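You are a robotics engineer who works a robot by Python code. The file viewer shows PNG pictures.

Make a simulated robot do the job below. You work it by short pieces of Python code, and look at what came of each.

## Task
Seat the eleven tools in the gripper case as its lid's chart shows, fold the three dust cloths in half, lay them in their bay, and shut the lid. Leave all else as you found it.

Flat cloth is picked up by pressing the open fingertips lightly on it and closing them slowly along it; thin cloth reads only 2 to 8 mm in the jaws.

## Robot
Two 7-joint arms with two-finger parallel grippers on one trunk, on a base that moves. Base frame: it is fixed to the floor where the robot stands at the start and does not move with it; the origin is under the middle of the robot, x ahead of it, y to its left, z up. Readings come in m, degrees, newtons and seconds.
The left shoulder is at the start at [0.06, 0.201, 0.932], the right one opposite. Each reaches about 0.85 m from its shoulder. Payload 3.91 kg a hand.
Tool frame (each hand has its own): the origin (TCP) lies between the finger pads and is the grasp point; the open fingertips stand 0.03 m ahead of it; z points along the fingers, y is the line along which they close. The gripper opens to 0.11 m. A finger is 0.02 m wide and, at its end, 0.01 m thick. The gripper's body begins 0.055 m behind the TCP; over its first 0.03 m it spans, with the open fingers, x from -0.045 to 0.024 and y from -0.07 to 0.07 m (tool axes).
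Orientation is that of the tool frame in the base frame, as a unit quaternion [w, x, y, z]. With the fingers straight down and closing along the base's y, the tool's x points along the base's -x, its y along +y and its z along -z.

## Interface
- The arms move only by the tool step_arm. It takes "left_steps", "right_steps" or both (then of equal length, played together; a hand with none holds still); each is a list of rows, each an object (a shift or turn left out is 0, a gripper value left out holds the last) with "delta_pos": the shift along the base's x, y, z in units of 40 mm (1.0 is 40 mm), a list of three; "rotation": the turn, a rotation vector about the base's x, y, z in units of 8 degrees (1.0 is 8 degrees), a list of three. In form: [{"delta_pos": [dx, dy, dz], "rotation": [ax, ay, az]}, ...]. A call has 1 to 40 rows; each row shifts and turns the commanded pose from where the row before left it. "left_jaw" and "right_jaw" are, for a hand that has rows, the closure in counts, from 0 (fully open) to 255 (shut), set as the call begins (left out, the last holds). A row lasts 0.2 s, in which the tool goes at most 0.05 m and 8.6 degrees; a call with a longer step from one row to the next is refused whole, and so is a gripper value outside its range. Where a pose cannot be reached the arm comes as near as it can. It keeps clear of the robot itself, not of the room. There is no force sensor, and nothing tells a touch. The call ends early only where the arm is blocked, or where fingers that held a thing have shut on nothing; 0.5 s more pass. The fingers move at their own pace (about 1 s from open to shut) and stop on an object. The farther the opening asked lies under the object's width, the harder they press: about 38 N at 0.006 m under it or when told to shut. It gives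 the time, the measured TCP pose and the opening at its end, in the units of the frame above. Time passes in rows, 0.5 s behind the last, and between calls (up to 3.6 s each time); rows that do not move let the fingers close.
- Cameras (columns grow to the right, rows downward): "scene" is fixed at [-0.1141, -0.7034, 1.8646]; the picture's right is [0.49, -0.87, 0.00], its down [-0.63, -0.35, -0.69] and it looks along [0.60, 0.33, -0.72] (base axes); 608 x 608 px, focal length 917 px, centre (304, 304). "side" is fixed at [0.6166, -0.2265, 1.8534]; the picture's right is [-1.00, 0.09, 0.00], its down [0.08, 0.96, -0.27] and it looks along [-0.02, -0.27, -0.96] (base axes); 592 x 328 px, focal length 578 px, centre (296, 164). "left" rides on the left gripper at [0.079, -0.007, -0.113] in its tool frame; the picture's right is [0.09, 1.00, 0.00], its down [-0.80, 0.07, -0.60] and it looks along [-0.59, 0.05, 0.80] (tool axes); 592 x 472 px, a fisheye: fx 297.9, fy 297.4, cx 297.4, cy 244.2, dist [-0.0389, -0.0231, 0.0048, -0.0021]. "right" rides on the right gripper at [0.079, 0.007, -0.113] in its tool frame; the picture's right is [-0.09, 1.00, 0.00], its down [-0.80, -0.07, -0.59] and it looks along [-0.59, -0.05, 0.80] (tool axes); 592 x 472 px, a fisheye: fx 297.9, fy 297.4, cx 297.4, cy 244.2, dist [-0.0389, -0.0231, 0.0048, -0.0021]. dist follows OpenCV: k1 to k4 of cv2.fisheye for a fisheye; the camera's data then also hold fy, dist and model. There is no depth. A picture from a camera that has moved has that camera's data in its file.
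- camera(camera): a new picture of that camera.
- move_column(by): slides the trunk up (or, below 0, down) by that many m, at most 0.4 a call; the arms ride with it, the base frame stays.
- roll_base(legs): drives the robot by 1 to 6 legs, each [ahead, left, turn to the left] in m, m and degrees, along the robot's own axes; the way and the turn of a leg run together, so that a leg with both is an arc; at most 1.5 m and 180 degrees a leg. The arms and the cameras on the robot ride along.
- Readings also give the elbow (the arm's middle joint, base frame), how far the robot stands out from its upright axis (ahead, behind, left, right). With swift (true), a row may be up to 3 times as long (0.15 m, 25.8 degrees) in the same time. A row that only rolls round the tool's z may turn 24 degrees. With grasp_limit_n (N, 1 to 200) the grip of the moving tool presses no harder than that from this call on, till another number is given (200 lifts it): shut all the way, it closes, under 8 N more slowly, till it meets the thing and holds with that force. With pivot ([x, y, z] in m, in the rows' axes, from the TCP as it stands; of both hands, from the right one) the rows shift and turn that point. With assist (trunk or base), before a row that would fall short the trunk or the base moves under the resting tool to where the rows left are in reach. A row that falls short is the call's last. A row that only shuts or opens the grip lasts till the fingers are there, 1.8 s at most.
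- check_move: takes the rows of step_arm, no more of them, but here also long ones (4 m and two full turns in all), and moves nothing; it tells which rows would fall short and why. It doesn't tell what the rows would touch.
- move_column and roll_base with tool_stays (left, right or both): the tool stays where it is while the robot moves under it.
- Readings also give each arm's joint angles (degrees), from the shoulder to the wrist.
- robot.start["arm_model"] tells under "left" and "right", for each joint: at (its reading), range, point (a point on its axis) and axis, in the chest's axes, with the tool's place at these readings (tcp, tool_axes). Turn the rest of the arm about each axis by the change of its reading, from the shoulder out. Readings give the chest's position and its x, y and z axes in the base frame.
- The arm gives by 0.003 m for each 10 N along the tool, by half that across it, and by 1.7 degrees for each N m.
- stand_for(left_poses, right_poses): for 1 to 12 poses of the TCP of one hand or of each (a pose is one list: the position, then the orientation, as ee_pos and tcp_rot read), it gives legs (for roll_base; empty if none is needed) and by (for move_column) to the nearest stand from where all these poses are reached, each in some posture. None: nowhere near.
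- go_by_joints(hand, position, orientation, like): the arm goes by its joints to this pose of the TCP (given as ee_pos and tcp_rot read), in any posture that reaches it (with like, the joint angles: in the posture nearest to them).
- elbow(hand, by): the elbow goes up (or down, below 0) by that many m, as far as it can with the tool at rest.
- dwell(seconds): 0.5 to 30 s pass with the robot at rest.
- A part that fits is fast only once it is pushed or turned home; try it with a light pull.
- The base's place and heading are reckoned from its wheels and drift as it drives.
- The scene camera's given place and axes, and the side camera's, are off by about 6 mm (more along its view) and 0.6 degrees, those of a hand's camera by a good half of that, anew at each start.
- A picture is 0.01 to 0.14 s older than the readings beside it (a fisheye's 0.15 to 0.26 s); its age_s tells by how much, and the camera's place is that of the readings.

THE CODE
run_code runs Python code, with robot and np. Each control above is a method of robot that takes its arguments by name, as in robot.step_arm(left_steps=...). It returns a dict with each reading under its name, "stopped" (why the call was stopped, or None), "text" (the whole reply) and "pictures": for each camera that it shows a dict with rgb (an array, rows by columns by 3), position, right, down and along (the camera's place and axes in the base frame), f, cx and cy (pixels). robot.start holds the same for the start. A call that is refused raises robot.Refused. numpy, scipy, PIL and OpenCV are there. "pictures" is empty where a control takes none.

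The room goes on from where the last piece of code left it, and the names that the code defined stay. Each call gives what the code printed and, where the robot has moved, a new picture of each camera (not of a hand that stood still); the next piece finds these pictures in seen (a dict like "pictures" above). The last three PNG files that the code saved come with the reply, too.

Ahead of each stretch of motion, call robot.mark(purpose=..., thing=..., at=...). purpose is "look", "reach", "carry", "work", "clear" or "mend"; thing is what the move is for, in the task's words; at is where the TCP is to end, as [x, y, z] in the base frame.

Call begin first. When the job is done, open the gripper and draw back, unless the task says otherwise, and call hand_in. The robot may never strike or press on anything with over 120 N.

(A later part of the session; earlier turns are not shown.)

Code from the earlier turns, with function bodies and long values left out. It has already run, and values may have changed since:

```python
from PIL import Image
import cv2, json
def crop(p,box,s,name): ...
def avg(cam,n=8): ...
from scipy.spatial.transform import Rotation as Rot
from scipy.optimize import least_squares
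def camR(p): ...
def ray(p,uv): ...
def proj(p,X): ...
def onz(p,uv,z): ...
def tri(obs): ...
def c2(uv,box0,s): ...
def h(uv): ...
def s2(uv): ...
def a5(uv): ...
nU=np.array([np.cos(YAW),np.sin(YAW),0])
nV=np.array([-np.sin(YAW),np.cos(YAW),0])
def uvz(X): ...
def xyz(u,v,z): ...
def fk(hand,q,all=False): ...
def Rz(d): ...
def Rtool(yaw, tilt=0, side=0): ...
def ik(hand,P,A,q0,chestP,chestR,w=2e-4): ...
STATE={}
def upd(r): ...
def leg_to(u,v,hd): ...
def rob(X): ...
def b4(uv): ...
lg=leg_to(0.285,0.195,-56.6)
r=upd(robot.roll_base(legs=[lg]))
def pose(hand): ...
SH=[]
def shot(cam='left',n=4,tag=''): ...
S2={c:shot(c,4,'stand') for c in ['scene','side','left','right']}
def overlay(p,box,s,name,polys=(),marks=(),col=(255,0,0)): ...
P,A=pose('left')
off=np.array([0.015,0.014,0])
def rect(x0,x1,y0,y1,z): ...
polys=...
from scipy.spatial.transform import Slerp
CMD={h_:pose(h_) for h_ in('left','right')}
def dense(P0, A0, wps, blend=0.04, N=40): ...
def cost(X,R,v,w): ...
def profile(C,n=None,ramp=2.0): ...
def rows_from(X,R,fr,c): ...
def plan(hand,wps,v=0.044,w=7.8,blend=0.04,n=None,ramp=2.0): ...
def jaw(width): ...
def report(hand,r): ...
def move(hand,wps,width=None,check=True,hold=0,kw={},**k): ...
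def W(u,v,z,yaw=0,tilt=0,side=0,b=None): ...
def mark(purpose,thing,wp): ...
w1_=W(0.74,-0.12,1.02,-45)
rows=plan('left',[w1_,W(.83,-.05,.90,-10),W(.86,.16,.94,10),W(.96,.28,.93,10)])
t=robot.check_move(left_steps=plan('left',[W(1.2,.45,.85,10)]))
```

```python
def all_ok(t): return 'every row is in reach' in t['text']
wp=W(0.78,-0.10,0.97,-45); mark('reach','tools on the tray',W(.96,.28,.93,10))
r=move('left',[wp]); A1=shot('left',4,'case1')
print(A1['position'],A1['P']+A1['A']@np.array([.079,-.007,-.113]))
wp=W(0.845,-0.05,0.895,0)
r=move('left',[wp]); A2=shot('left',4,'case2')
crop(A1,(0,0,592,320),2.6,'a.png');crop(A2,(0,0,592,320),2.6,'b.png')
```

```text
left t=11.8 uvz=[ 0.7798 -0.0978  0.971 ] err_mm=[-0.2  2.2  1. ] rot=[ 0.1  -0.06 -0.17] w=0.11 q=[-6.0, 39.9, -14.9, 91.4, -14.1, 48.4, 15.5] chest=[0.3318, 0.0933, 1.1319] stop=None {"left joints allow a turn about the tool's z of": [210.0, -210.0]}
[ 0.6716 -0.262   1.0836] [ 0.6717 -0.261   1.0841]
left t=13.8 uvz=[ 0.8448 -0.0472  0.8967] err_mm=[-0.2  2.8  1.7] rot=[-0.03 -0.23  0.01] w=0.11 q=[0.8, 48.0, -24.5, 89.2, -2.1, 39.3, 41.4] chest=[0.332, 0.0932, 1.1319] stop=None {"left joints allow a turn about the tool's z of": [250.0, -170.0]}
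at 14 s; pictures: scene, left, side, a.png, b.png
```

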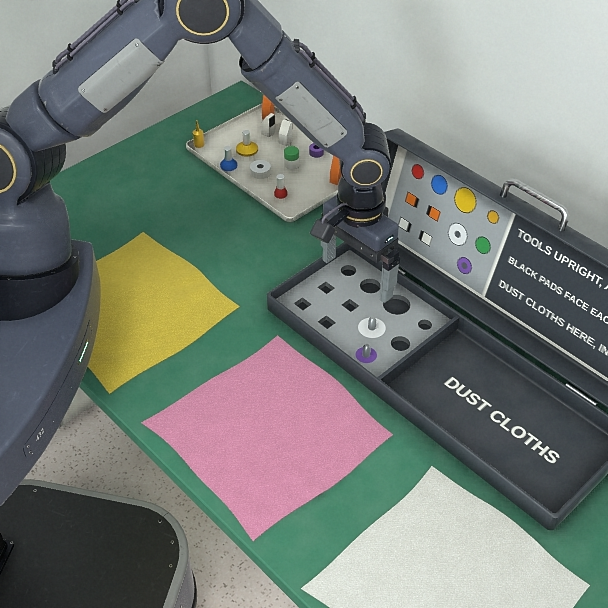

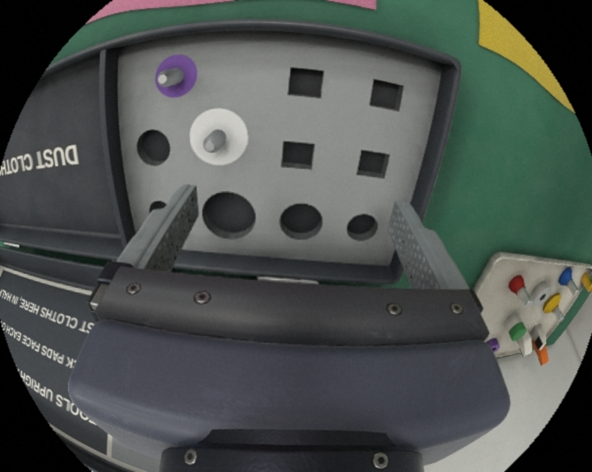

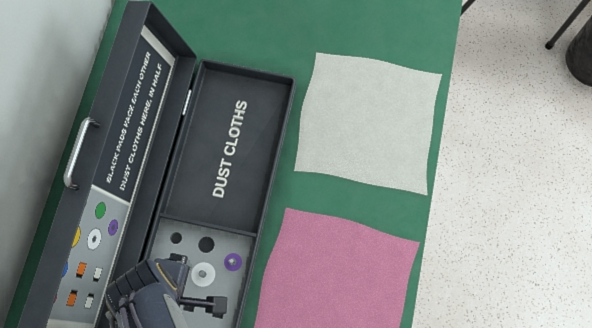

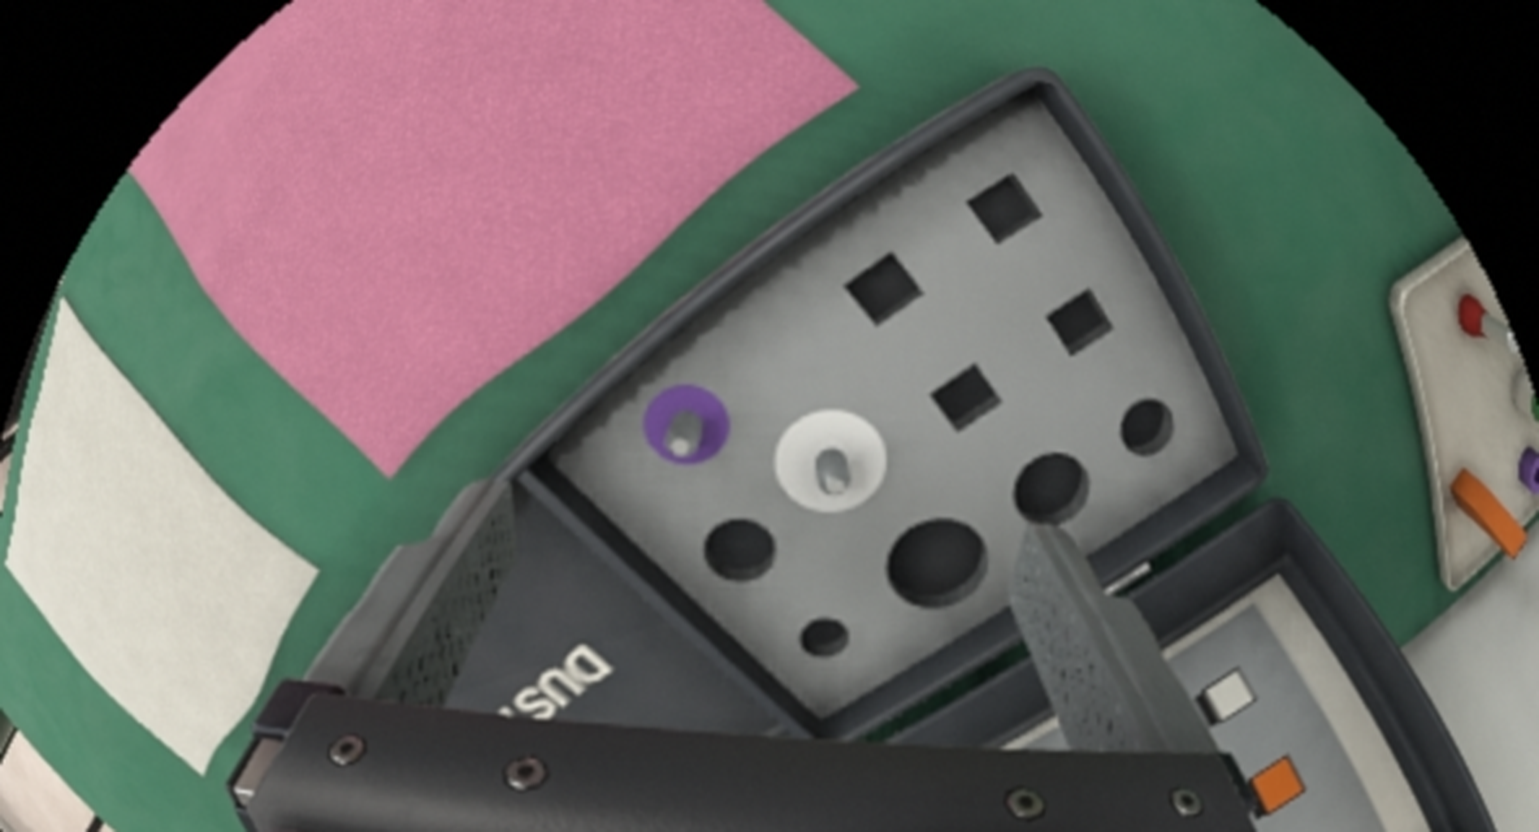

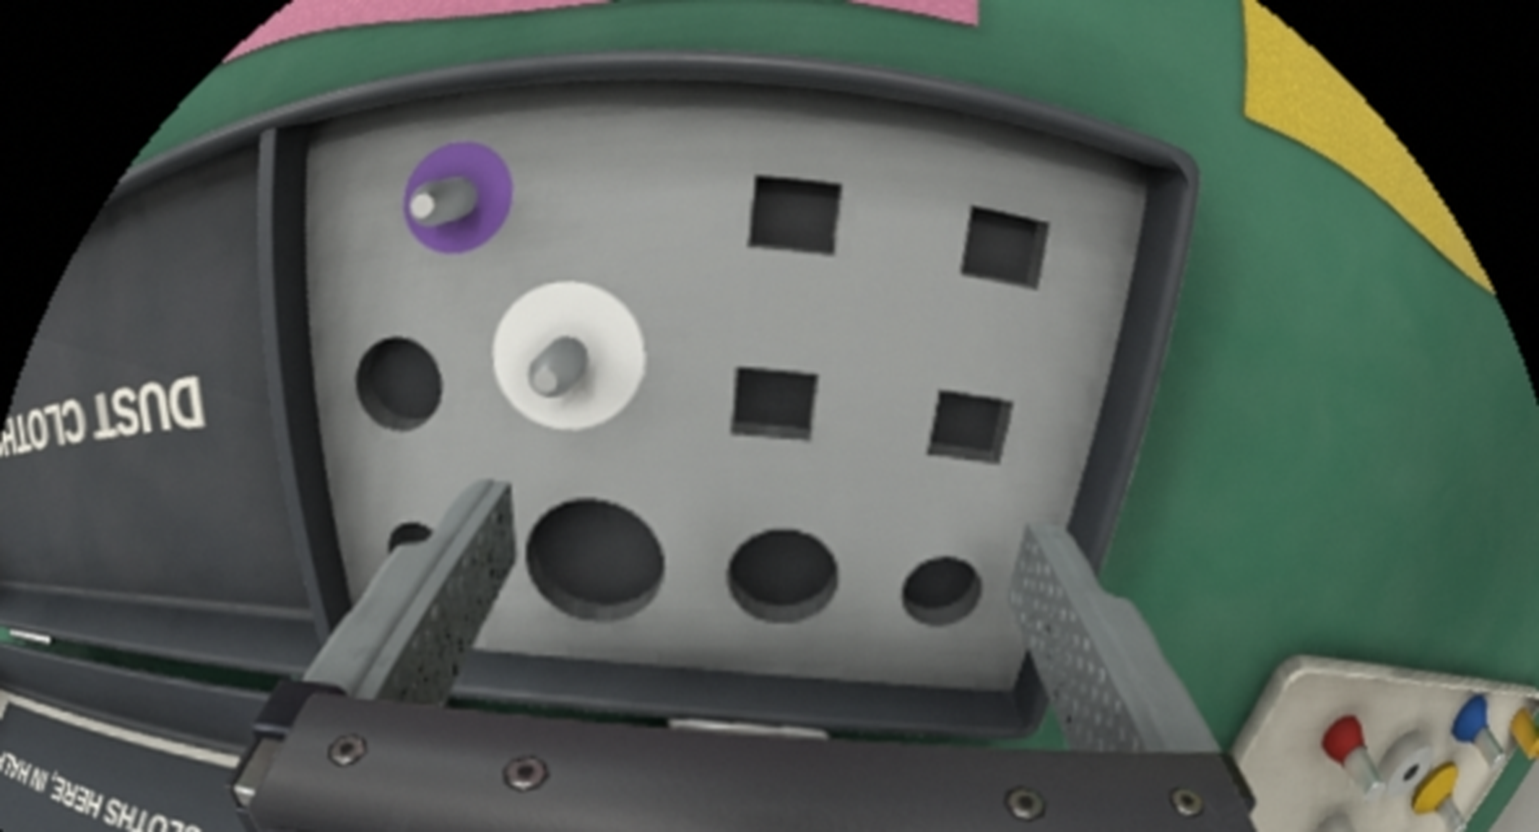

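```python
CMD['left']=pose('left')
r=move('left',[W(0.86,0.10,0.93,15,b=0.08),W(0.93,0.22,0.95,35)]); B1=shot('left',4,'tray1')
CMD['left']=pose('left')
r=move('left',[W(1.005,0.335,0.93,5)]); B2=shot('left',4,'tray2')
crop(B1,(0,0,592,320),2.6,'a.png');crop(B2,(0,0,592,320),2.6,'b.png')
for s_ in SH:
    if s_['cam']=='left': print(s_['tag'],s_['A'].T@(s_['position']-s_['P']),np.degrees(Rot.from_matrix(s_['A'].T@camR(s_)).as_rotvec()))
```

```text
left t=16.2 uvz=[0.9305 0.2202 0.9502] err_mm=[0.5 0.2 0.2] rot=[ 0.11  0.02 -0.25] w=0.11 q=[26.4, 29.9, -33.2, 94.3, 5.9, 43.7, 34.2] chest=[0.3324, 0.0939, 1.1319] stop=None {"left joints allow a turn about the tool's z of": [240.0, -180.0]}
left t=18.3 uvz=[1.0042 0.3347 0.9298] err_mm=[-0.8 -0.3 -0.2] rot=[0.05 0.46 0.21] w=0.11 q=[51.7, 38.0, -21.8, 73.1, 7.1, 52.7, -8.6] chest=[0.3327, 0.0941, 1.1319] stop=None {"left joints allow a turn about the tool's z of": [190.0, -210.0]}
stand [ 0.0779 -0.0074 -0.1127] [-29.2811 -26.9546  81.8792]
case1 [ 0.0782 -0.0075 -0.1125] [-29.3995 -27.0781  81.7625]
case2 [ 0.0784 -0.0077 -0.1127] [-29.2691 -26.8731  81.8943]
tray1 [ 0.0789 -0.0076 -0.1126] [-29.3746 -26.7967  81.8578]
tray2 [ 0.0787 -0.0074 -0.1125] [-29.3335 -26.9732  81.8825]
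at 18 s; pictures: scene, left, side, a.png, b.png
```

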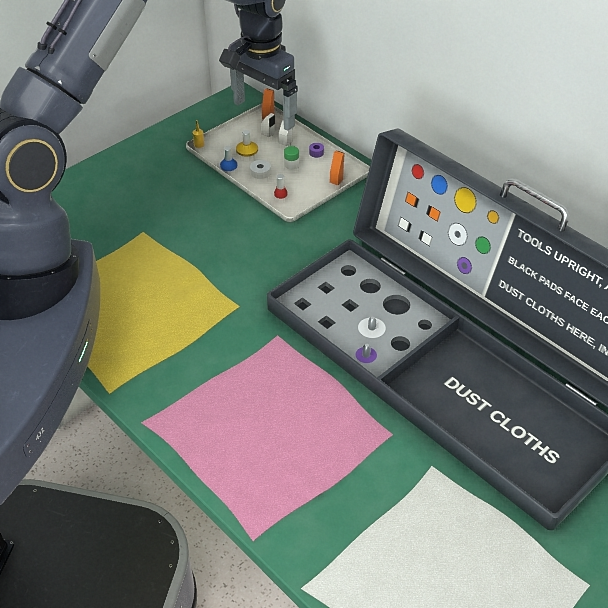

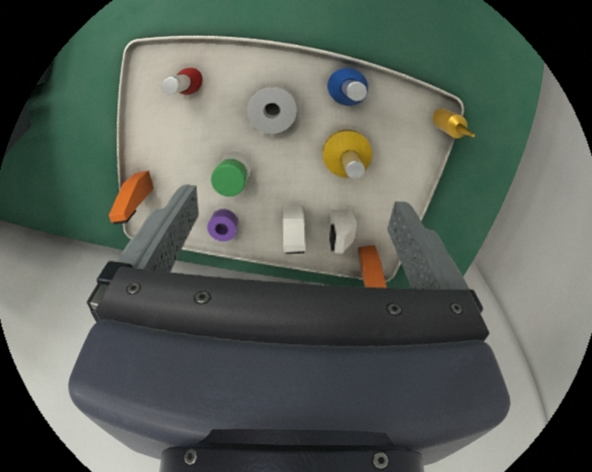

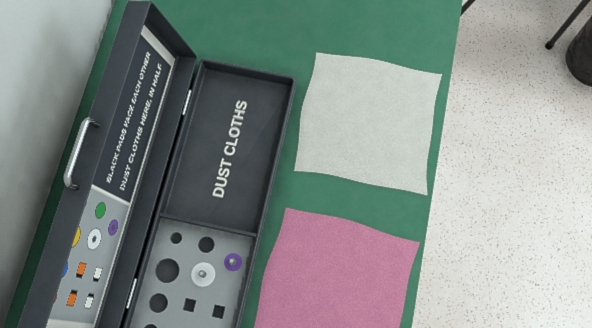

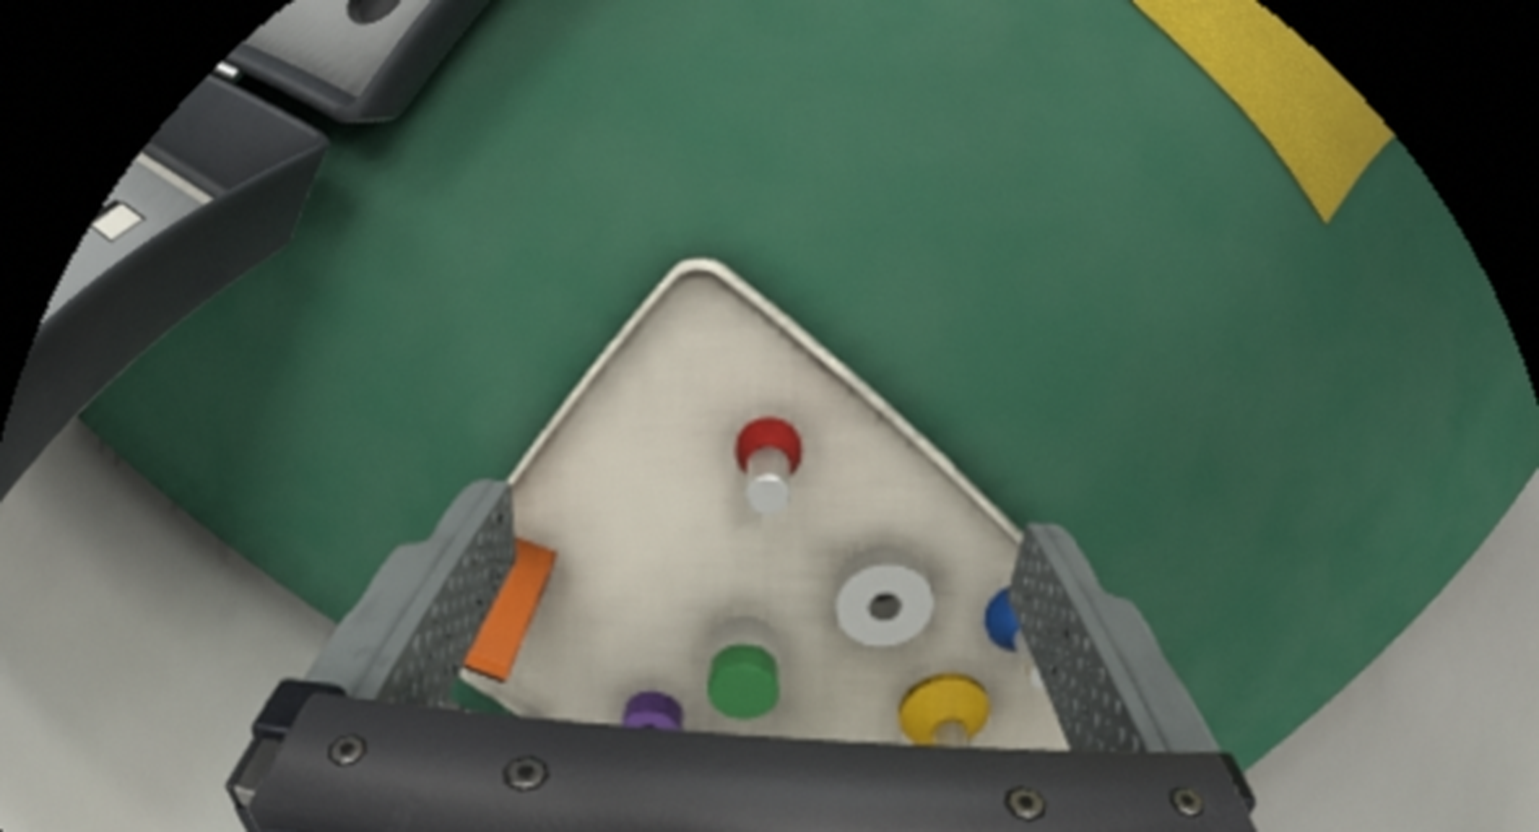

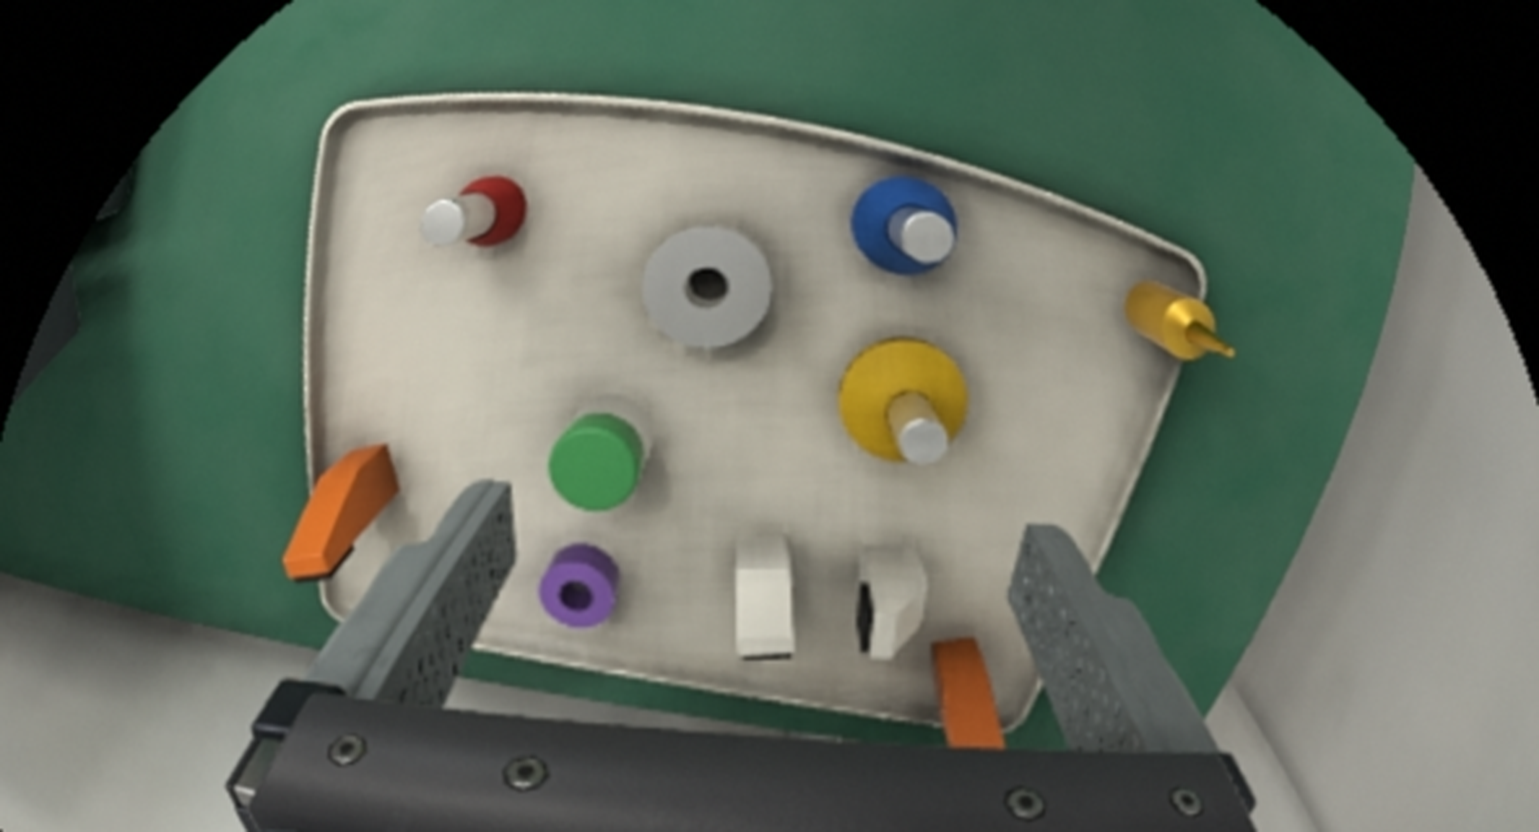

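```python
from scipy.ndimage import map_coordinates
def g(uv): return c2(uv,(0,0),2.6)
C0=S2['left']
ini={'purple':[(A1,g((686,424))),(A2,g((458,197)))],'white':[(A1,g((831,460))),(A2,g((569,355)))],'green':[(A1,g((740,549))),(A2,g((399,384)))],
'yellow':[(A1,g((937,563))),(A2,g((595,559)))],'blue':[(A1,g((1051,488))),(A2,g((783,576)))],'red':[(A1,g((1147,427))),(A2,g((941,591)))],
'w2':[(A1,g((884,289))),(A2,g((795,215)))],'w1':[(A1,g((1004,208))),(A2,g((1005,247)))],'o2':[(A1,g((966,398))),(A2,g((774,403)))],'o1':[(A1,g((1079,322))),(A2,g((970,427)))],
'pegP':[(A1,g((679,445))),(A2,g((422,207)))],
't_red':[(B1,g((768,494))),(B2,g((442,221))),(A2,g((1374,785)))],'t_grey':[(B1,g((885,606))),(B2,g((707,287))),(A2,g((1410,773)))],'t_green':[(B1,g((744,690))),(B2,g((594,468)))],'t_purple':[(B1,g((652,725))),(B2,g((576,595)))],
't_blue':[(A2,g((1497,752))),(B2,g((927,237)))],'y_fl':[(B1,g((1327,222))),(C0,(503.5,32))],'y_fr':[(A2,g((1245,116))),(C0,(457.5,79.5))],'p_fl':[(A1,g((859,87))),(A2,g((978,25))),(C0,(436,104))]}
INI={}
for k,o in ini.items():
    X,e=tri(o); INI[k]=X; print(k,uvz(X),e)
print('gold',uvz(onz(A1,g((824,637)),0.81)))
crop(B2,(100,40,490,300),4,'a.png');crop(A2,(130,30,440,270),5,'b.png')
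```

```text
purple [ 0.7784 -0.1421  0.8003] [array([ 0.3, -0.8]), array([-1.1,  0.6])]
white [ 0.828  -0.1093  0.7978] [array([ 0.4, -0.8]), array([-1.2,  0.5])]
green [ 0.8379 -0.1671  0.7932] [array([-0. , -0.3]), array([-0.2,  0.3])]
yellow [ 0.9471 -0.1201  0.7154] [array([-0.1, -0.1]), array([-0. ,  0.2])]
blue [ 0.8639 -0.0443  0.8514] [array([0.2, 0.3]), array([ 0.1, -0.6])]
red [0.8791 0.0023 0.8286] [array([0.1, 0.1]), array([ 0. , -0.1])]
w2 [ 0.782  -0.0495  0.813 ] [array([ 1. , -0.4]), array([-1.5, -0.5])]
w1 [0.7817 0.0032 0.8176] [array([1. , 0.1]), array([-0.9, -1. ])]
o2 [ 0.8297 -0.0503  0.8243] [array([ 1. , -0.1]), array([-1.2, -0.8])]
o1 [0.83   0.0009 0.8247] [array([0.7, 0.4]), array([-0.5, -1. ])]
pegP [ 0.7787 -0.1432  0.8213] [array([ 0.1, -0.4]), array([-0.4,  0.3])]
t_red [0.9512 0.2353 0.8427] [array([ 0.5, -1.7]), array([ 1.2, -0.2]), array([-0.3,  1.4])]
t_grey [0.9692 0.3081 0.8182] [array([ 0.2, -0.5]), array([0.2, 0.2]), array([-0. ,  0.2])]
t_green [1.0243 0.2835 0.8367] [array([ 0.2, -0.2]), array([-0.2,  0.4])]
t_purple [1.0838 0.2764 0.8144] [array([-0.7,  0.8]), array([ 0.5, -1.3])]
t_blue [0.9379 0.3633 0.8398] [array([-0.9,  1. ]), array([ 1.9, -2.4])]
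y_fl [0.7173 0.3271 0.7988] [array([-3.3, -3.1]), array([ 1. , -0.6])]
y_fr [0.7175 0.0782 0.8016] [array([-1.1, -0.8]), array([ 0.4, -0.1])]
p_fl [ 0.7189 -0.0108  0.807 ] [array([-0.6,  2.3]), array([-4.5, -2. ]), array([ 1.3, -1.4])]
gold [ 0.8886 -0.1618  0.81  ]
at 18 s; pictures: a.png, b.png
```

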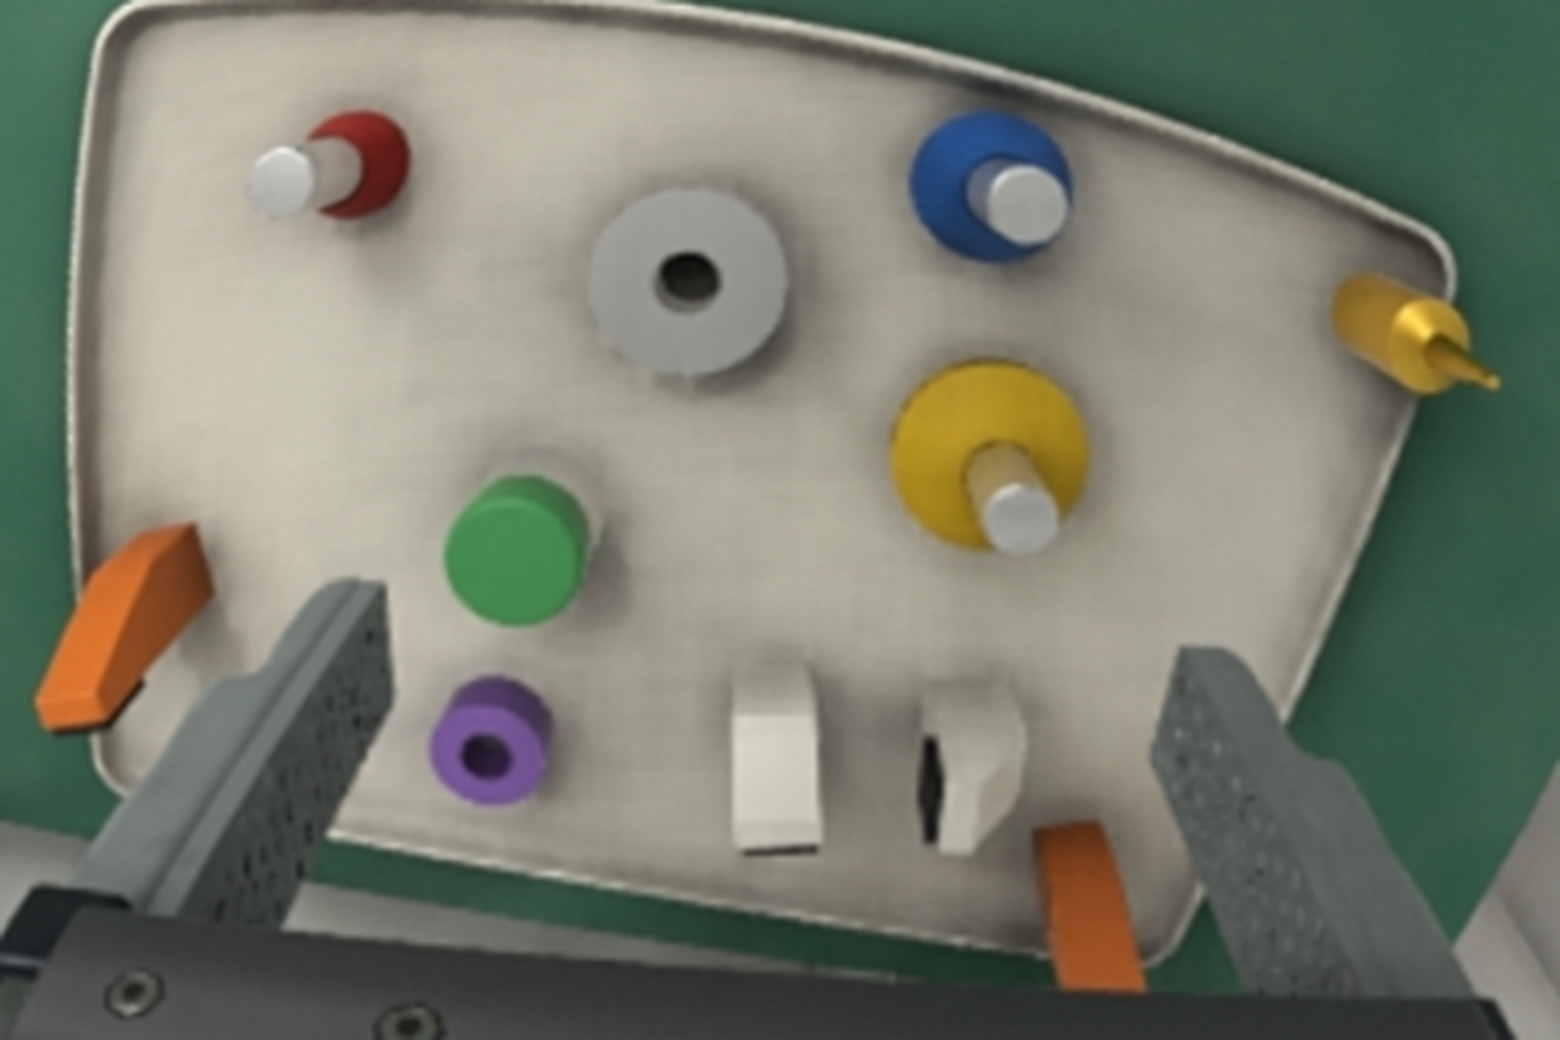

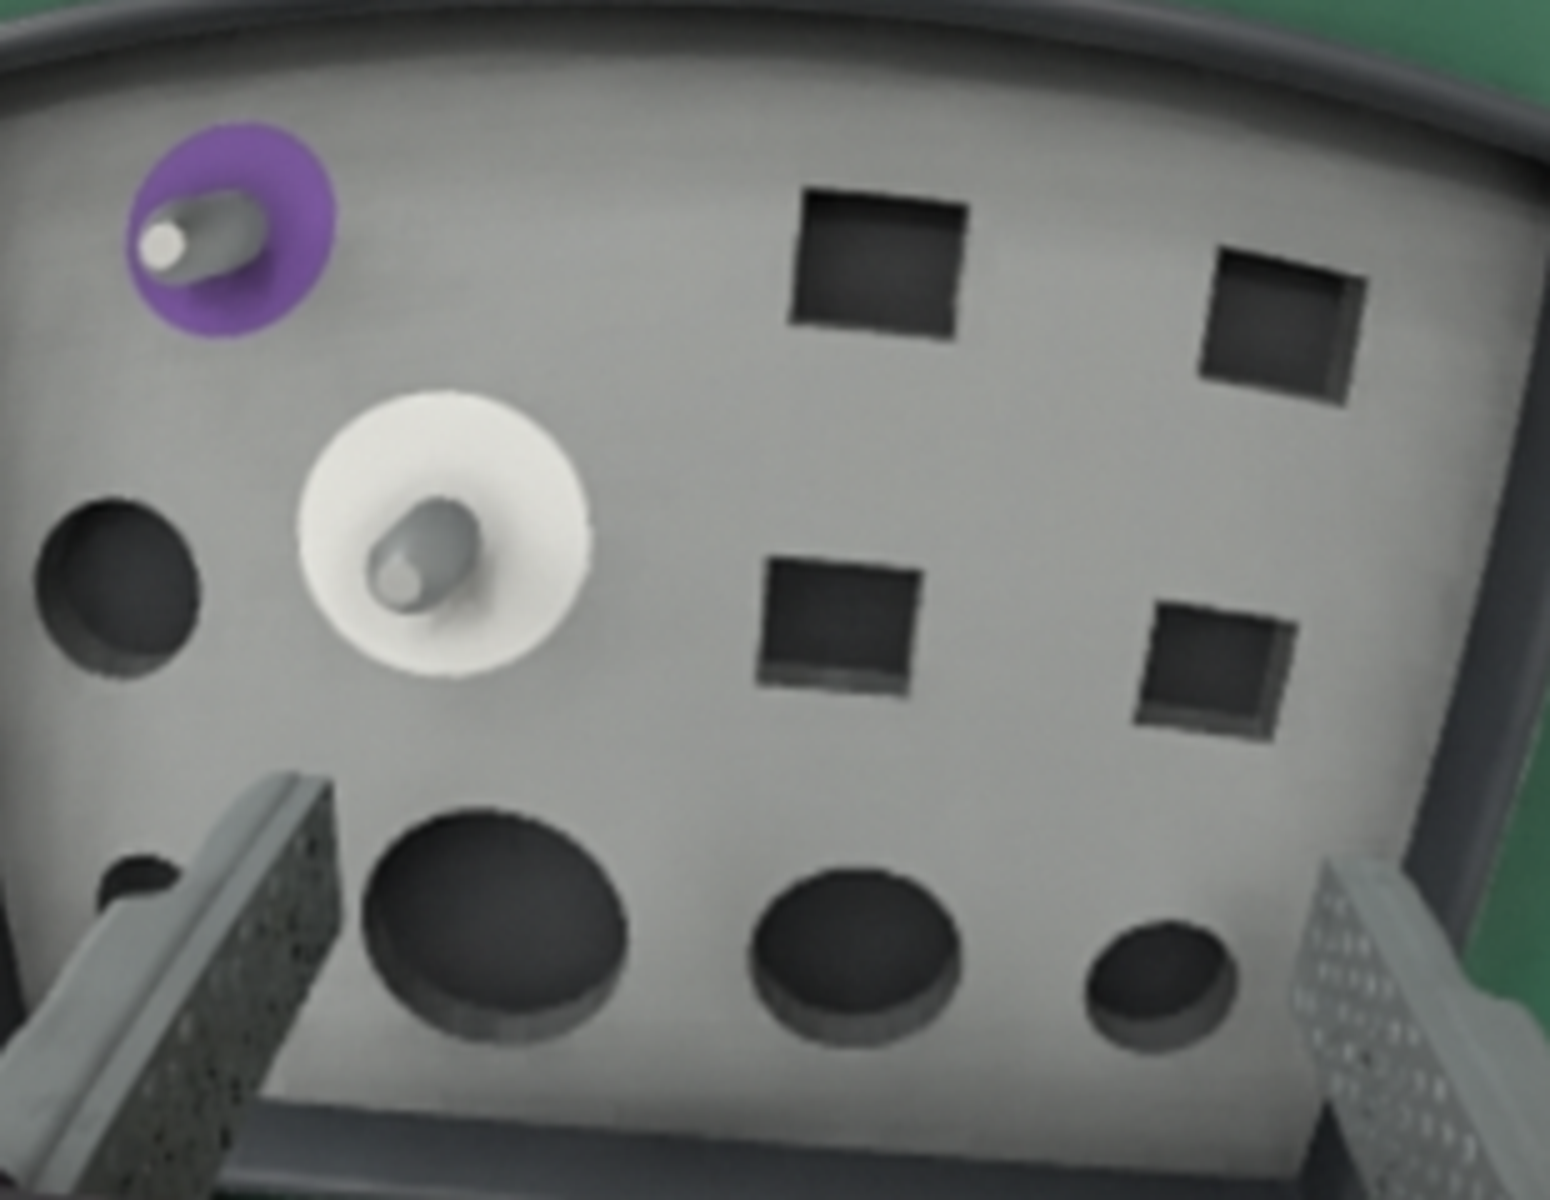

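```python
TB=np.array([nU,nV,[0,0,1.]])   # base -> table axes
def rays(p,uv):
    uv=np.atleast_2d(uv); x=(uv[:,0]-p['cx'])/p['f']; y=(uv[:,1]-p['cy'])/p.get('fy',p['f'])
    if p.get('model')=='fisheye':
        k=p['dist']; rd=np.hypot(x,y); th=rd.copy()
        for i in range(8):
            t2=th*th; th-=(th*(1+k[0]*t2+k[1]*t2**2+k[2]*t2**3+k[3]*t2**4)-rd)/(1+3*k[0]*t2+5*k[1]*t2**2+7*k[2]*t2**3+9*k[3]*t2**4)
        s=np.sin(th)/np.maximum(rd,1e-12); return np.c_[x*s,y*s,np.cos(th)]
    d=np.c_[x,y,np.ones_like(x)]; return d/np.linalg.norm(d,axis=1)[:,None]
def ortho(R): U,_,V=np.linalg.svd(R); return U@V
def corr(p,*xs):
    q=dict(p); R=ortho(camR(p)); o=np.array(p['position'],float)
    for x in xs:
        o=o+R@x[3:6]; R=R@Rot.from_rotvec(x[:3]).as_matrix()
    q['position']=o; q['right'],q['down'],q['along']=R.T; return q
def toplane(p,d,z):
    D=d@(TB@camR(p)).T; o=TB@p['position']; return o+D*((z-o[2])/D[:,2])[:,None]
def pj(p,U): return proj(p,np.asarray(U)@TB)
def outline(kind,par,n=48):
    if kind=='c':
        a=np.linspace(0,2*np.pi,n,endpoint=False); N=np.c_[np.cos(a),np.sin(a)]; return par[:2]+par[2]*N,N
    t=np.linspace(-0.75,0.75,n//4); c,s=np.cos(par[4]),np.sin(par[4]); R=np.array([[c,-s],[s,c]]); X=[];N=[]
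    for nx,ny in((1,0),(-1,0),(0,1),(0,-1)):
        X.append(np.c_[(nx+abs(ny)*t)*par[2],(ny+abs(nx)*t)*par[3]]); N.append(np.tile([nx,ny],(len(t),1)))
    return par[:2]+np.vstack(X)@R.T,np.vstack(N)@R.T
def sdist(kind,par,X):
    d=X[:,:2]-par[:2]
    if kind=='c': return np.hypot(d[:,0],d[:,1])-par[2]
    c,s=np.cos(par[4]),np.sin(par[4]); return np.maximum(np.abs(d@[c,s])-par[2],np.abs(d@[-s,c])-par[3])
def findedge(p,a,nrm,rng=2.5,pol=0,minc=4,chan=None):
    t=np.arange(-rng-1,rng+1.01,0.25); S=a[:,None,:]+t[None,:,None]*nrm[:,None,:]
    if 'spl' not in p:
        from scipy.ndimage import spline_filter
        p['spl']=[spline_filter(p['rgb'][...,c].astype(float)) for c in range(3)]
    I=np.stack([map_coordinates(p['spl'][c],[S[...,1],S[...,0]],order=3,prefilter=False,mode='nearest') for c in range(3)],-1)
    G=I[:,4:]-I[:,:-4]; tt=t[2:-2]
    if chan is not None: G=G@np.array(chan,float); G=np.abs(G) if pol==0 else pol*G
    else: G=np.linalg.norm(G,axis=-1)/1.732 if pol==0 else pol*G.mean(-1)
    i=np.argmax(G*np.exp(-0.5*(tt/(rng*1.2))**2),1); ar=np.arange(len(a))
    for _ in range(3):
        i=np.clip(i,1,len(tt)-2); i=i+np.argmax(np.c_[G[ar,i-1],G[ar,i],G[ar,i+1]],1)-1
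    ok=(i>0)&(i<len(tt)-1); i=np.clip(i,1,len(tt)-2)
    g0,g1,g2=G[ar,i-1],G[ar,i],G[ar,i+1]; off=tt[i]+0.25*np.clip(0.5*(g0-g2)/np.minimum(g0-2*g1+g2,-1e-9),-1,1)
    ok&=(g1>minc)&(a[:,0]>3)&(a[:,1]>3)&(a[:,0]<p['rgb'].shape[1]-4)&(a[:,1]<p['rgb'].shape[0]-4)
    return a+off[:,None]*nrm,ok,g1
def extract(p,kind,par,z,pol=0,fixsize=False,keep=None,its=(4,2.5,1.5),chan=None,minc=4):
    par=np.array(par,float)
    for rng in its:
        X,N=outline(kind,par); Z=np.full((len(X),1),z); a=pj(p,np.c_[X,Z]); T=pj(p,np.c_[X+1e-4*np.c_[-N[:,1],N[:,0]],Z])-a; Nn=pj(p,np.c_[X+1e-4*N,Z])-a
        nr=np.c_[-T[:,1],T[:,0]]; nr/=np.linalg.norm(nr,axis=1)[:,None]; sg=(nr*Nn).sum(1); nr*=np.sign(sg)[:,None]; scl=np.abs(sg)/1e-4
        e,ok,_=findedge(p,a,nr,rng,pol,minc,chan)
        if keep is not None: ok&=keep(a,N)
        if ok.sum()<8: return None
        d=rays(p,e[ok]); Y=toplane(p,d,z); free=[0,1] if fixsize else list(range(len(par)))
        def f(x): q=par.copy(); q[free]=x; return sdist(kind,q,Y)*scl[ok]
        r_=least_squares(f,par[free],loss='cauchy',f_scale=0.3,x_scale=1e-3); par[free]=r_.x
    res=f(par[free]); m=np.abs(res)<0.7
    return dict(kind=kind,par=par,z=z,e=e[ok][m],d=d[m],scl=scl[ok][m],rms=res[m].std(),n=int(m.sum()))
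SIZE={'purple':('c',[.0145],0),'white':('c',[.02],-1),'green':('c',[.014],1),'yellow':('c',[.0215],1),'blue':('c',[.0165],1),'red':('c',[.0125],1),'gold':('c',[.01],1),
 'w1':('r',[.009,.011,0],1),'w2':('r',[.009,.011,0],1),'o1':('r',[.009,.011,0],1),'o2':('r',[.009,.011,0],1)}
ini['gold']=[(A1,g((824,637)))]
OBS=[]
for k,(kind,sz,pol) in SIZE.items():
    for p,uv in ini[k]:
        c=uvz(onz(p,uv,0.81)); o=extract(p,kind,np.r_[c[:2],sz],0.81,pol); o['shot']=p;o['name']=k; OBS.append(o); print(k,p['tag'],o['par'],o['n'],round(o['rms'],2))
```

```text
purple case1 [ 0.777  -0.1399  0.0162] 48 0.13
purple case2 [ 0.7774 -0.1378  0.0162] 48 0.11
white case1 [ 0.8244 -0.1081  0.0215] 48 0.13
white case2 [ 0.8246 -0.1061  0.0215] 48 0.14
green case1 [ 0.8317 -0.1611  0.0147] 46 0.13
green case2 [ 0.8321 -0.1588  0.0148] 48 0.13
yellow case1 [ 0.8897 -0.1018  0.0218] 48 0.17
yellow case2 [ 0.8901 -0.0997  0.022 ] 48 0.19
blue case1 [ 0.8902 -0.0437  0.0167] 48 0.19
blue case2 [ 0.8908 -0.0416  0.0169] 48 0.16
red case1 [0.8909 0.006  0.0127] 48 0.11
red case2 [0.8913 0.0085 0.0129] 48 0.16
gold case1 [ 0.889  -0.162   0.0105] 48 0.13
w1 case1 [ 0.783   0.0042  0.0097  0.0107 -0.0136] 48 0.08
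w1 case2 [ 0.783   0.0064  0.0098  0.0109 -0.0081] 48 0.12
w2 case1 [ 0.7823 -0.0505  0.0097  0.0106 -0.0119] 48 0.1
w2 case2 [ 0.7824 -0.0486  0.0097  0.0107 -0.0107] 48 0.14
o1 case1 [ 0.8358  0.0036  0.0097  0.0107 -0.0135] 48 0.07
o1 case2 [ 0.836   0.006   0.0098  0.0109 -0.0145] 48 0.17
o2 case1 [ 0.8352 -0.0512  0.0097  0.0106 -0.0138] 48 0.08
o2 case2 [ 0.8354 -0.0492  0.0099  0.0107 -0.0154] 48 0.2
at 18 s; pictures: none, as the robot has not moved
```

```python
def add(p,name,kind,par,z,pol=0,**k):
    o=extract(p,kind,par,z,pol,**k)
    if o is None: print('none',name,p['tag']); return
    o['shot']=p;o['name']=name; OBS.append(o); print(name,p['tag'],o['par'],z,o['n'],round(o['rms'],2)); return o
def at(p,uv,z): return uvz(onz(p,uv,z))[:2]
def t4(uv): return c2(uv,(100,40),4)
add(B2,'t_greyh','c',np.r_[at(B2,t4((688,282)),.818),.0062],.818,1,its=(2,1.5,1))
add(B1,'t_greyh','c',np.r_[at(B1,g((885,606)),.818),.0062],.818,1,its=(2,1.5,1))
add(B2,'t_purh','c',np.r_[at(B2,t4((486,756)),.816),.0062],.816,1,its=(2,1.5,1))
add(B2,'t_green','c',np.r_[at(B2,t4((512,561)),.837),.0135],.837,1,chan=[.6,-.2,.6],its=(2,1.5),keep=lambda a,N:N@[.8,-.6]>-0.1)
add(B1,'t_green','c',np.r_[at(B1,g((744,690)),.837),.0135],.837,1,chan=[.6,-.2,.6],its=(2,1.5),keep=lambda a,N:N@[.8,.6]>-0.1)
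add(B2,'t_redb','c',np.r_[at(B2,t4((358,164)),.803),.0115],.803,1,chan=[-.3,.6,.6],its=(2,1.5),keep=lambda a,N:N[:,1]>-0.4)
add(B1,'t_redb','c',np.r_[at(B1,g((769,447)),.803),.0115],.803,1,chan=[-.3,.6,.6],its=(2,1.5),keep=lambda a,N:N@[.8,.6]<0.4)
add(B2,'t_yelb','c',np.r_[at(B2,t4((990,453)),.803),.0205],.803,1,chan=[-.3,-.1,1],its=(2,1.5),keep=lambda a,N:N@[.9,.4]<0.7)
add(B1,'t_yelb','c',np.r_[at(B1,g((944,711)),.803),.0205],.803,1,chan=[-.3,-.1,1],its=(2,1.5),keep=lambda a,N:N@[.7,.7]<0.4)
add(B2,'t_blueb','c',np.r_[at(B2,t4((991,186)),.803),.0155],.803,1,chan=[1,.3,-.3],its=(2,1.5),keep=lambda a,N:N@[.3,.95]<0.6)
add(B1,'red','c',[.891,.008,.0127],.81,1,keep=lambda a,N:a[:,1]>4)
for k in ['purple','white','yellow','blue','green','red','w1','w2','o1','o2']:
    o=[o for o in OBS if o['name']==k][0]; add(C0,k,o['kind'],o['par'],.81,SIZE[k][2],its=(2.5,1.5,1))
PTS=[]
def corner(p,uv,chan,r=14):
    # sub-pixel corner of a cloth: intersect lines fitted to its two edges near the corner
    u0,v0=int(round(uv[0])),int(round(uv[1])); I=p['rgb'].astype(float)@np.array(chan,float)
    pt=cv2.cornerSubPix(I.astype(np.float32),np.array([[uv]],np.float32),(5,5),(1,1),(3,30,0.01))[0,0]; return pt
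for name,p,uv,ch in [('y_fl',B1,g((1327,222)),[1,0,-.5]),('y_fl',C0,(503.5,32),[1,0,-.5]),('y_fr',A2,g((1245,116)),[1,0,-.5]),('y_fr',C0,(457.5,79.5),[1,0,-.5]),('p_fl',A1,g((859,87)),[1,0,0]),('p_fl',A2,g((978,25)),[1,0,0]),('p_fl',C0,(436,104),[1,0,0]),('p_fr',A1,g((389,479)),[1,0,0]),('p_fr',C0,(363,169),[1,0,0]),('w_fl',A1,g((319,570)),[1,0,0]),('w_fl',C0,(343,190),[1,0,0]),('w_fr',A1,g((204,775)),[1,0,0]),('w_fr',C0,(284,254),[1,0,0])]:
    c=corner(p,uv,ch); PTS.append((name,p,c)); print(name,p['tag'],np.round(uv,1),np.round(c,1),uvz(onz(p,c,.798)))
```

```text
t_greyh tray2 [0.9693 0.3076 0.0062] 0.818 45 0.17
t_greyh tray1 [0.97   0.3087 0.0062] 0.818 48 0.13
t_purh tray2 [1.0845 0.2761 0.0061] 0.816 48 0.14
t_green tray2 [1.0243 0.2833 0.0138] 0.837 25 0.11
t_green tray1 [1.0255 0.2837 0.0139] 0.837 25 0.11
t_redb tray2 [0.9524 0.2343 0.0121] 0.803 31 0.21
t_redb tray1 [0.9532 0.2363 0.0119] 0.803 30 0.18
t_yelb tray2 [0.9974 0.3752 0.0215] 0.803 30 0.31
t_yelb tray1 [0.9989 0.3784 0.0213] 0.803 28 0.15
t_blueb tray2 [0.9402 0.3624 0.0162] 0.803 34 0.19
red tray1 [0.8895 0.0075 0.0126] 0.81 15 0.07
purple stand [ 0.7812 -0.1416  0.0159] 0.81 45 0.13
white stand [ 0.8279 -0.1099  0.0216] 0.81 48 0.13
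yellow stand [ 0.893  -0.1037  0.0212] 0.81 48 0.11
blue stand [ 0.893  -0.0462  0.0159] 0.81 48 0.14
green stand [ 0.8354 -0.1626  0.0139] 0.81 48 0.16
red stand [0.8936 0.0029 0.0119] 0.81 48 0.09
w1 stand [0.7863 0.0009 0.0091 0.0099 0.0012] 0.81 48 0.11
w2 stand [ 0.7859 -0.0533  0.0092  0.0101  0.0157] 0.81 48 0.06
o1 stand [0.8389 0.0001 0.0091 0.0098 0.0048] 0.81 48 0.12
o2 stand [ 0.8388 -0.0539  0.0092  0.01   -0.029 ] 0.81 48 0.13
y_fl tray1 [510.1  85.1] [509.7  85.5] [0.7157 0.3332 0.798 ]
y_fl stand [503.5  32. ] [504.1  31.6] [0.7172 0.3252 0.798 ]
y_fr case2 [478.5  44.3] [478.2  43.8] [0.7165 0.0813 0.798 ]
y_fr stand [457.5  79.5] [456.9  80.2] [0.7188 0.0758 0.798 ]
p_fl case1 [330.1  33.2] [330.   32.9] [ 0.7171 -0.0075  0.798 ]
p_fl case2 [375.8   9.3] [375.5   9.1] [ 0.7176 -0.0058  0.798 ]
p_fl stand [436 104] [435.9 102.3] [ 0.7202 -0.0111  0.798 ]
p_fr case1 [149.3 183.9] [149.5 183.7] [ 0.7051 -0.2583  0.798 ]
p_fr stand [363 169] [363.8 169.6] [ 0.7089 -0.261   0.798 ]
w_fl case1 [122.4 218.9] [122.3 219.1] [ 0.7042 -0.331   0.798 ]
w_fl stand [343 190] [343.7 189.8] [ 0.708  -0.3328  0.798 ]
w_fr case1 [ 78.2 297.8] [ 77.5 298. ] [ 0.709  -0.5862  0.798 ]
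w_fr stand [284 254] [283.7 254.9] [ 0.7148 -0.5861  0.798 ]
at 18 s; pictures: none, as the robot has not moved
```

```python
FOAM=list(SIZE)
def BA(obs,pts,extra=None,sp=0.0004,sr=np.radians(0.06),verbose=True):
    shots=[]; 
    for s_ in [o['shot'] for o in obs]+[a[1] for a in pts]:
        if not any(s_ is t for t in shots): shots.append(s_)
    si={id(s_):i for i,s_ in enumerate(shots)}
    x0=[0]*6+[0]*(6*len(shots))+[0.81,0.798]; idx={}; zi=6+6*len(shots)
    for o in obs:
        if o['name'] not in idx:
            par=list(o['par']); idx[o['name']]=(len(x0),len(par),o['kind']); x0+=par
            if o['name'] not in FOAM: x0.append(o['z'])
    pidx={}
    for n_,p,uv in pts:
        if n_ not in pidx: pidx[n_]=len(x0); x0+=list(at(p,uv,.798))
    x0=np.array(x0,float)
    def f(x):
        cams=[corr(s_,x[:6],x[6+6*i:12+6*i]) for i,s_ in enumerate(shots)]; R=[x[:3]/np.radians(.35),x[3:6]/.003,(x[6:zi].reshape(-1,6)/np.r_[[sr]*3,[sp]*3]).ravel()]
        for o in obs:
            i,n,kind=idx[o['name']]; z=x[zi] if o['name'] in FOAM else x[i+n]
            R.append(sdist(kind,x[i:i+n],toplane(cams[si[id(o['shot'])]],o['d'],z))*o['scl']/(0.15*np.sqrt(max(o['n']/6,1))))
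        for n_,(i,n,kind) in idx.items():
            if n_ not in FOAM: R.append([(x[i+n]-x0[i+n])/0.01])
        for n_,p,uv in pts: R.append((pj(cams[si[id(p)]],np.r_[x[pidx[n_]:pidx[n_]+2],x[zi+1]])-uv)/0.5)
        if extra: R.append(extra(x[:6]))
        return np.concatenate(R)
    r_=least_squares(f,x0,x_scale=1e-3,loss='soft_l1',f_scale=2.0); x=r_.x; sd_=np.sqrt(np.diag(np.linalg.pinv(r_.jac.T@r_.jac)))
    out={'cam':x[:6],'zf':x[zi],'zc':x[zi+1],'feat':{n_:x[i:i+n+(n_ not in FOAM)] for n_,(i,n,k) in idx.items()},'pts':{n_:x[i:i+2] for n_,i in pidx.items()},'shot':{id(s_):x[6+6*i:12+6*i] for i,s_ in enumerate(shots)}}
    print('cost',round(r_.cost,1),'cam rot deg',np.degrees(x[:3]),'+-',np.degrees(sd_[:3]),'t mm',x[3:6]*1e3,'+-',sd_[3:6]*1e3,'zf',x[zi],sd_[zi],'zc',x[zi+1])
    if verbose:
        for i,s_ in enumerate(shots): print('  ',s_['tag'],np.round(np.degrees(x[6+6*i:9+6*i]),2),np.round(x[9+6*i:12+6*i]*1e3,2))
        for n_,v in out['feat'].items(): print('  ',n_,v)
    return out
M=BA(OBS,PTS)
LS=[s_ for s_ in SH if s_['cam']=='left']
Tn_t=np.mean([s_['A'].T@(s_['position']-s_['P']) for s_ in LS],0); Tn_R=Rot.from_matrix([s_['A'].T@ortho(camR(s_)) for s_ in LS]).mean().as_matrix()
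print(Tn_t,Tn_R)
def toolcam(p,x=None):
    q=dict(p); q['position']=Tn_t; q['right'],q['down'],q['along']=Tn_R.T; return corr(q,M['cam'] if x is None else x)
def fingers(w):
    out=[]
    for sgn in(-1,1):
        y=sgn*w/2; out.append([(.01,y,z) for z in np.linspace(-.04,.03,12)]+[(-.01,y,z) for z in np.linspace(.03,-.04,12)]); out.append([(.01,y,.03),(.01,y+sgn*.01,.03),(.01,y+sgn*.01,.01)])
    return out
overlay(toolcam(B1),(110,170,230,290),8,'a.png',fingers(.11));overlay(toolcam(B1),(370,185,490,305),8,'b.png',fingers(.11))
```

```text
cost 173.3 cam rot deg [ 0.6202 -0.0443 -0.0711] +- [0.0879 0.0879 0.0843] t mm [ 2.1117 -0.4442 -0.3925] +- [0.7987 1.6534 2.1431] zf 0.8139895073153431 0.0026879828751793845 zc 0.7998721744585299
   case1 [-0.02  0.01 -0.08] [-0.1  -0.3   0.27]
   case2 [ 0.01 -0.03  0.07] [ 0.05  0.31 -0.04]
   tray2 [ 0.01 -0.03  0.02] [-0.09  0.03 -0.02]
   tray1 [ 0.02  0.02 -0.01] [ 0.09 -0.1  -0.1 ]
   stand [-0.01  0.03  0.  ] [ 0.09  0.05 -0.09]
   purple [ 0.7744 -0.1346  0.0159]
   white [ 0.8206 -0.1033  0.021 ]
   green [ 0.8279 -0.155   0.0144]
   yellow [ 0.8843 -0.0969  0.0213]
   blue [ 0.8849 -0.0402  0.0164]
   red [0.8855 0.0085 0.0124]
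   gold [ 0.8835 -0.1556  0.0103]
   w1 [ 0.7801  0.0069  0.0095  0.0106 -0.0106]
   w2 [ 0.7794 -0.047   0.0095  0.0104 -0.0109]
   o1 [ 0.8318  0.0063  0.0095  0.0105 -0.0144]
   o2 [ 0.8312 -0.0476  0.0095  0.0104 -0.0144]
   t_greyh [0.9664 0.3085 0.0062 0.8152]
   t_purh [1.0791 0.2779 0.006  0.8178]
   t_green [1.0225 0.2839 0.0139 0.8334]
   t_redb [0.949  0.2354 0.012  0.803 ]
   t_yelb [0.9938 0.3761 0.0214 0.8028]
   t_blueb [0.9366 0.3627 0.0159 0.8067]
[ 0.0784 -0.0075 -0.1126] [[ 0.0877 -0.802  -0.5908]
 [ 0.9961  0.0712  0.0513]
 [ 0.0009 -0.593   0.8052]]
at 18 s; pictures: a.png, b.png
```

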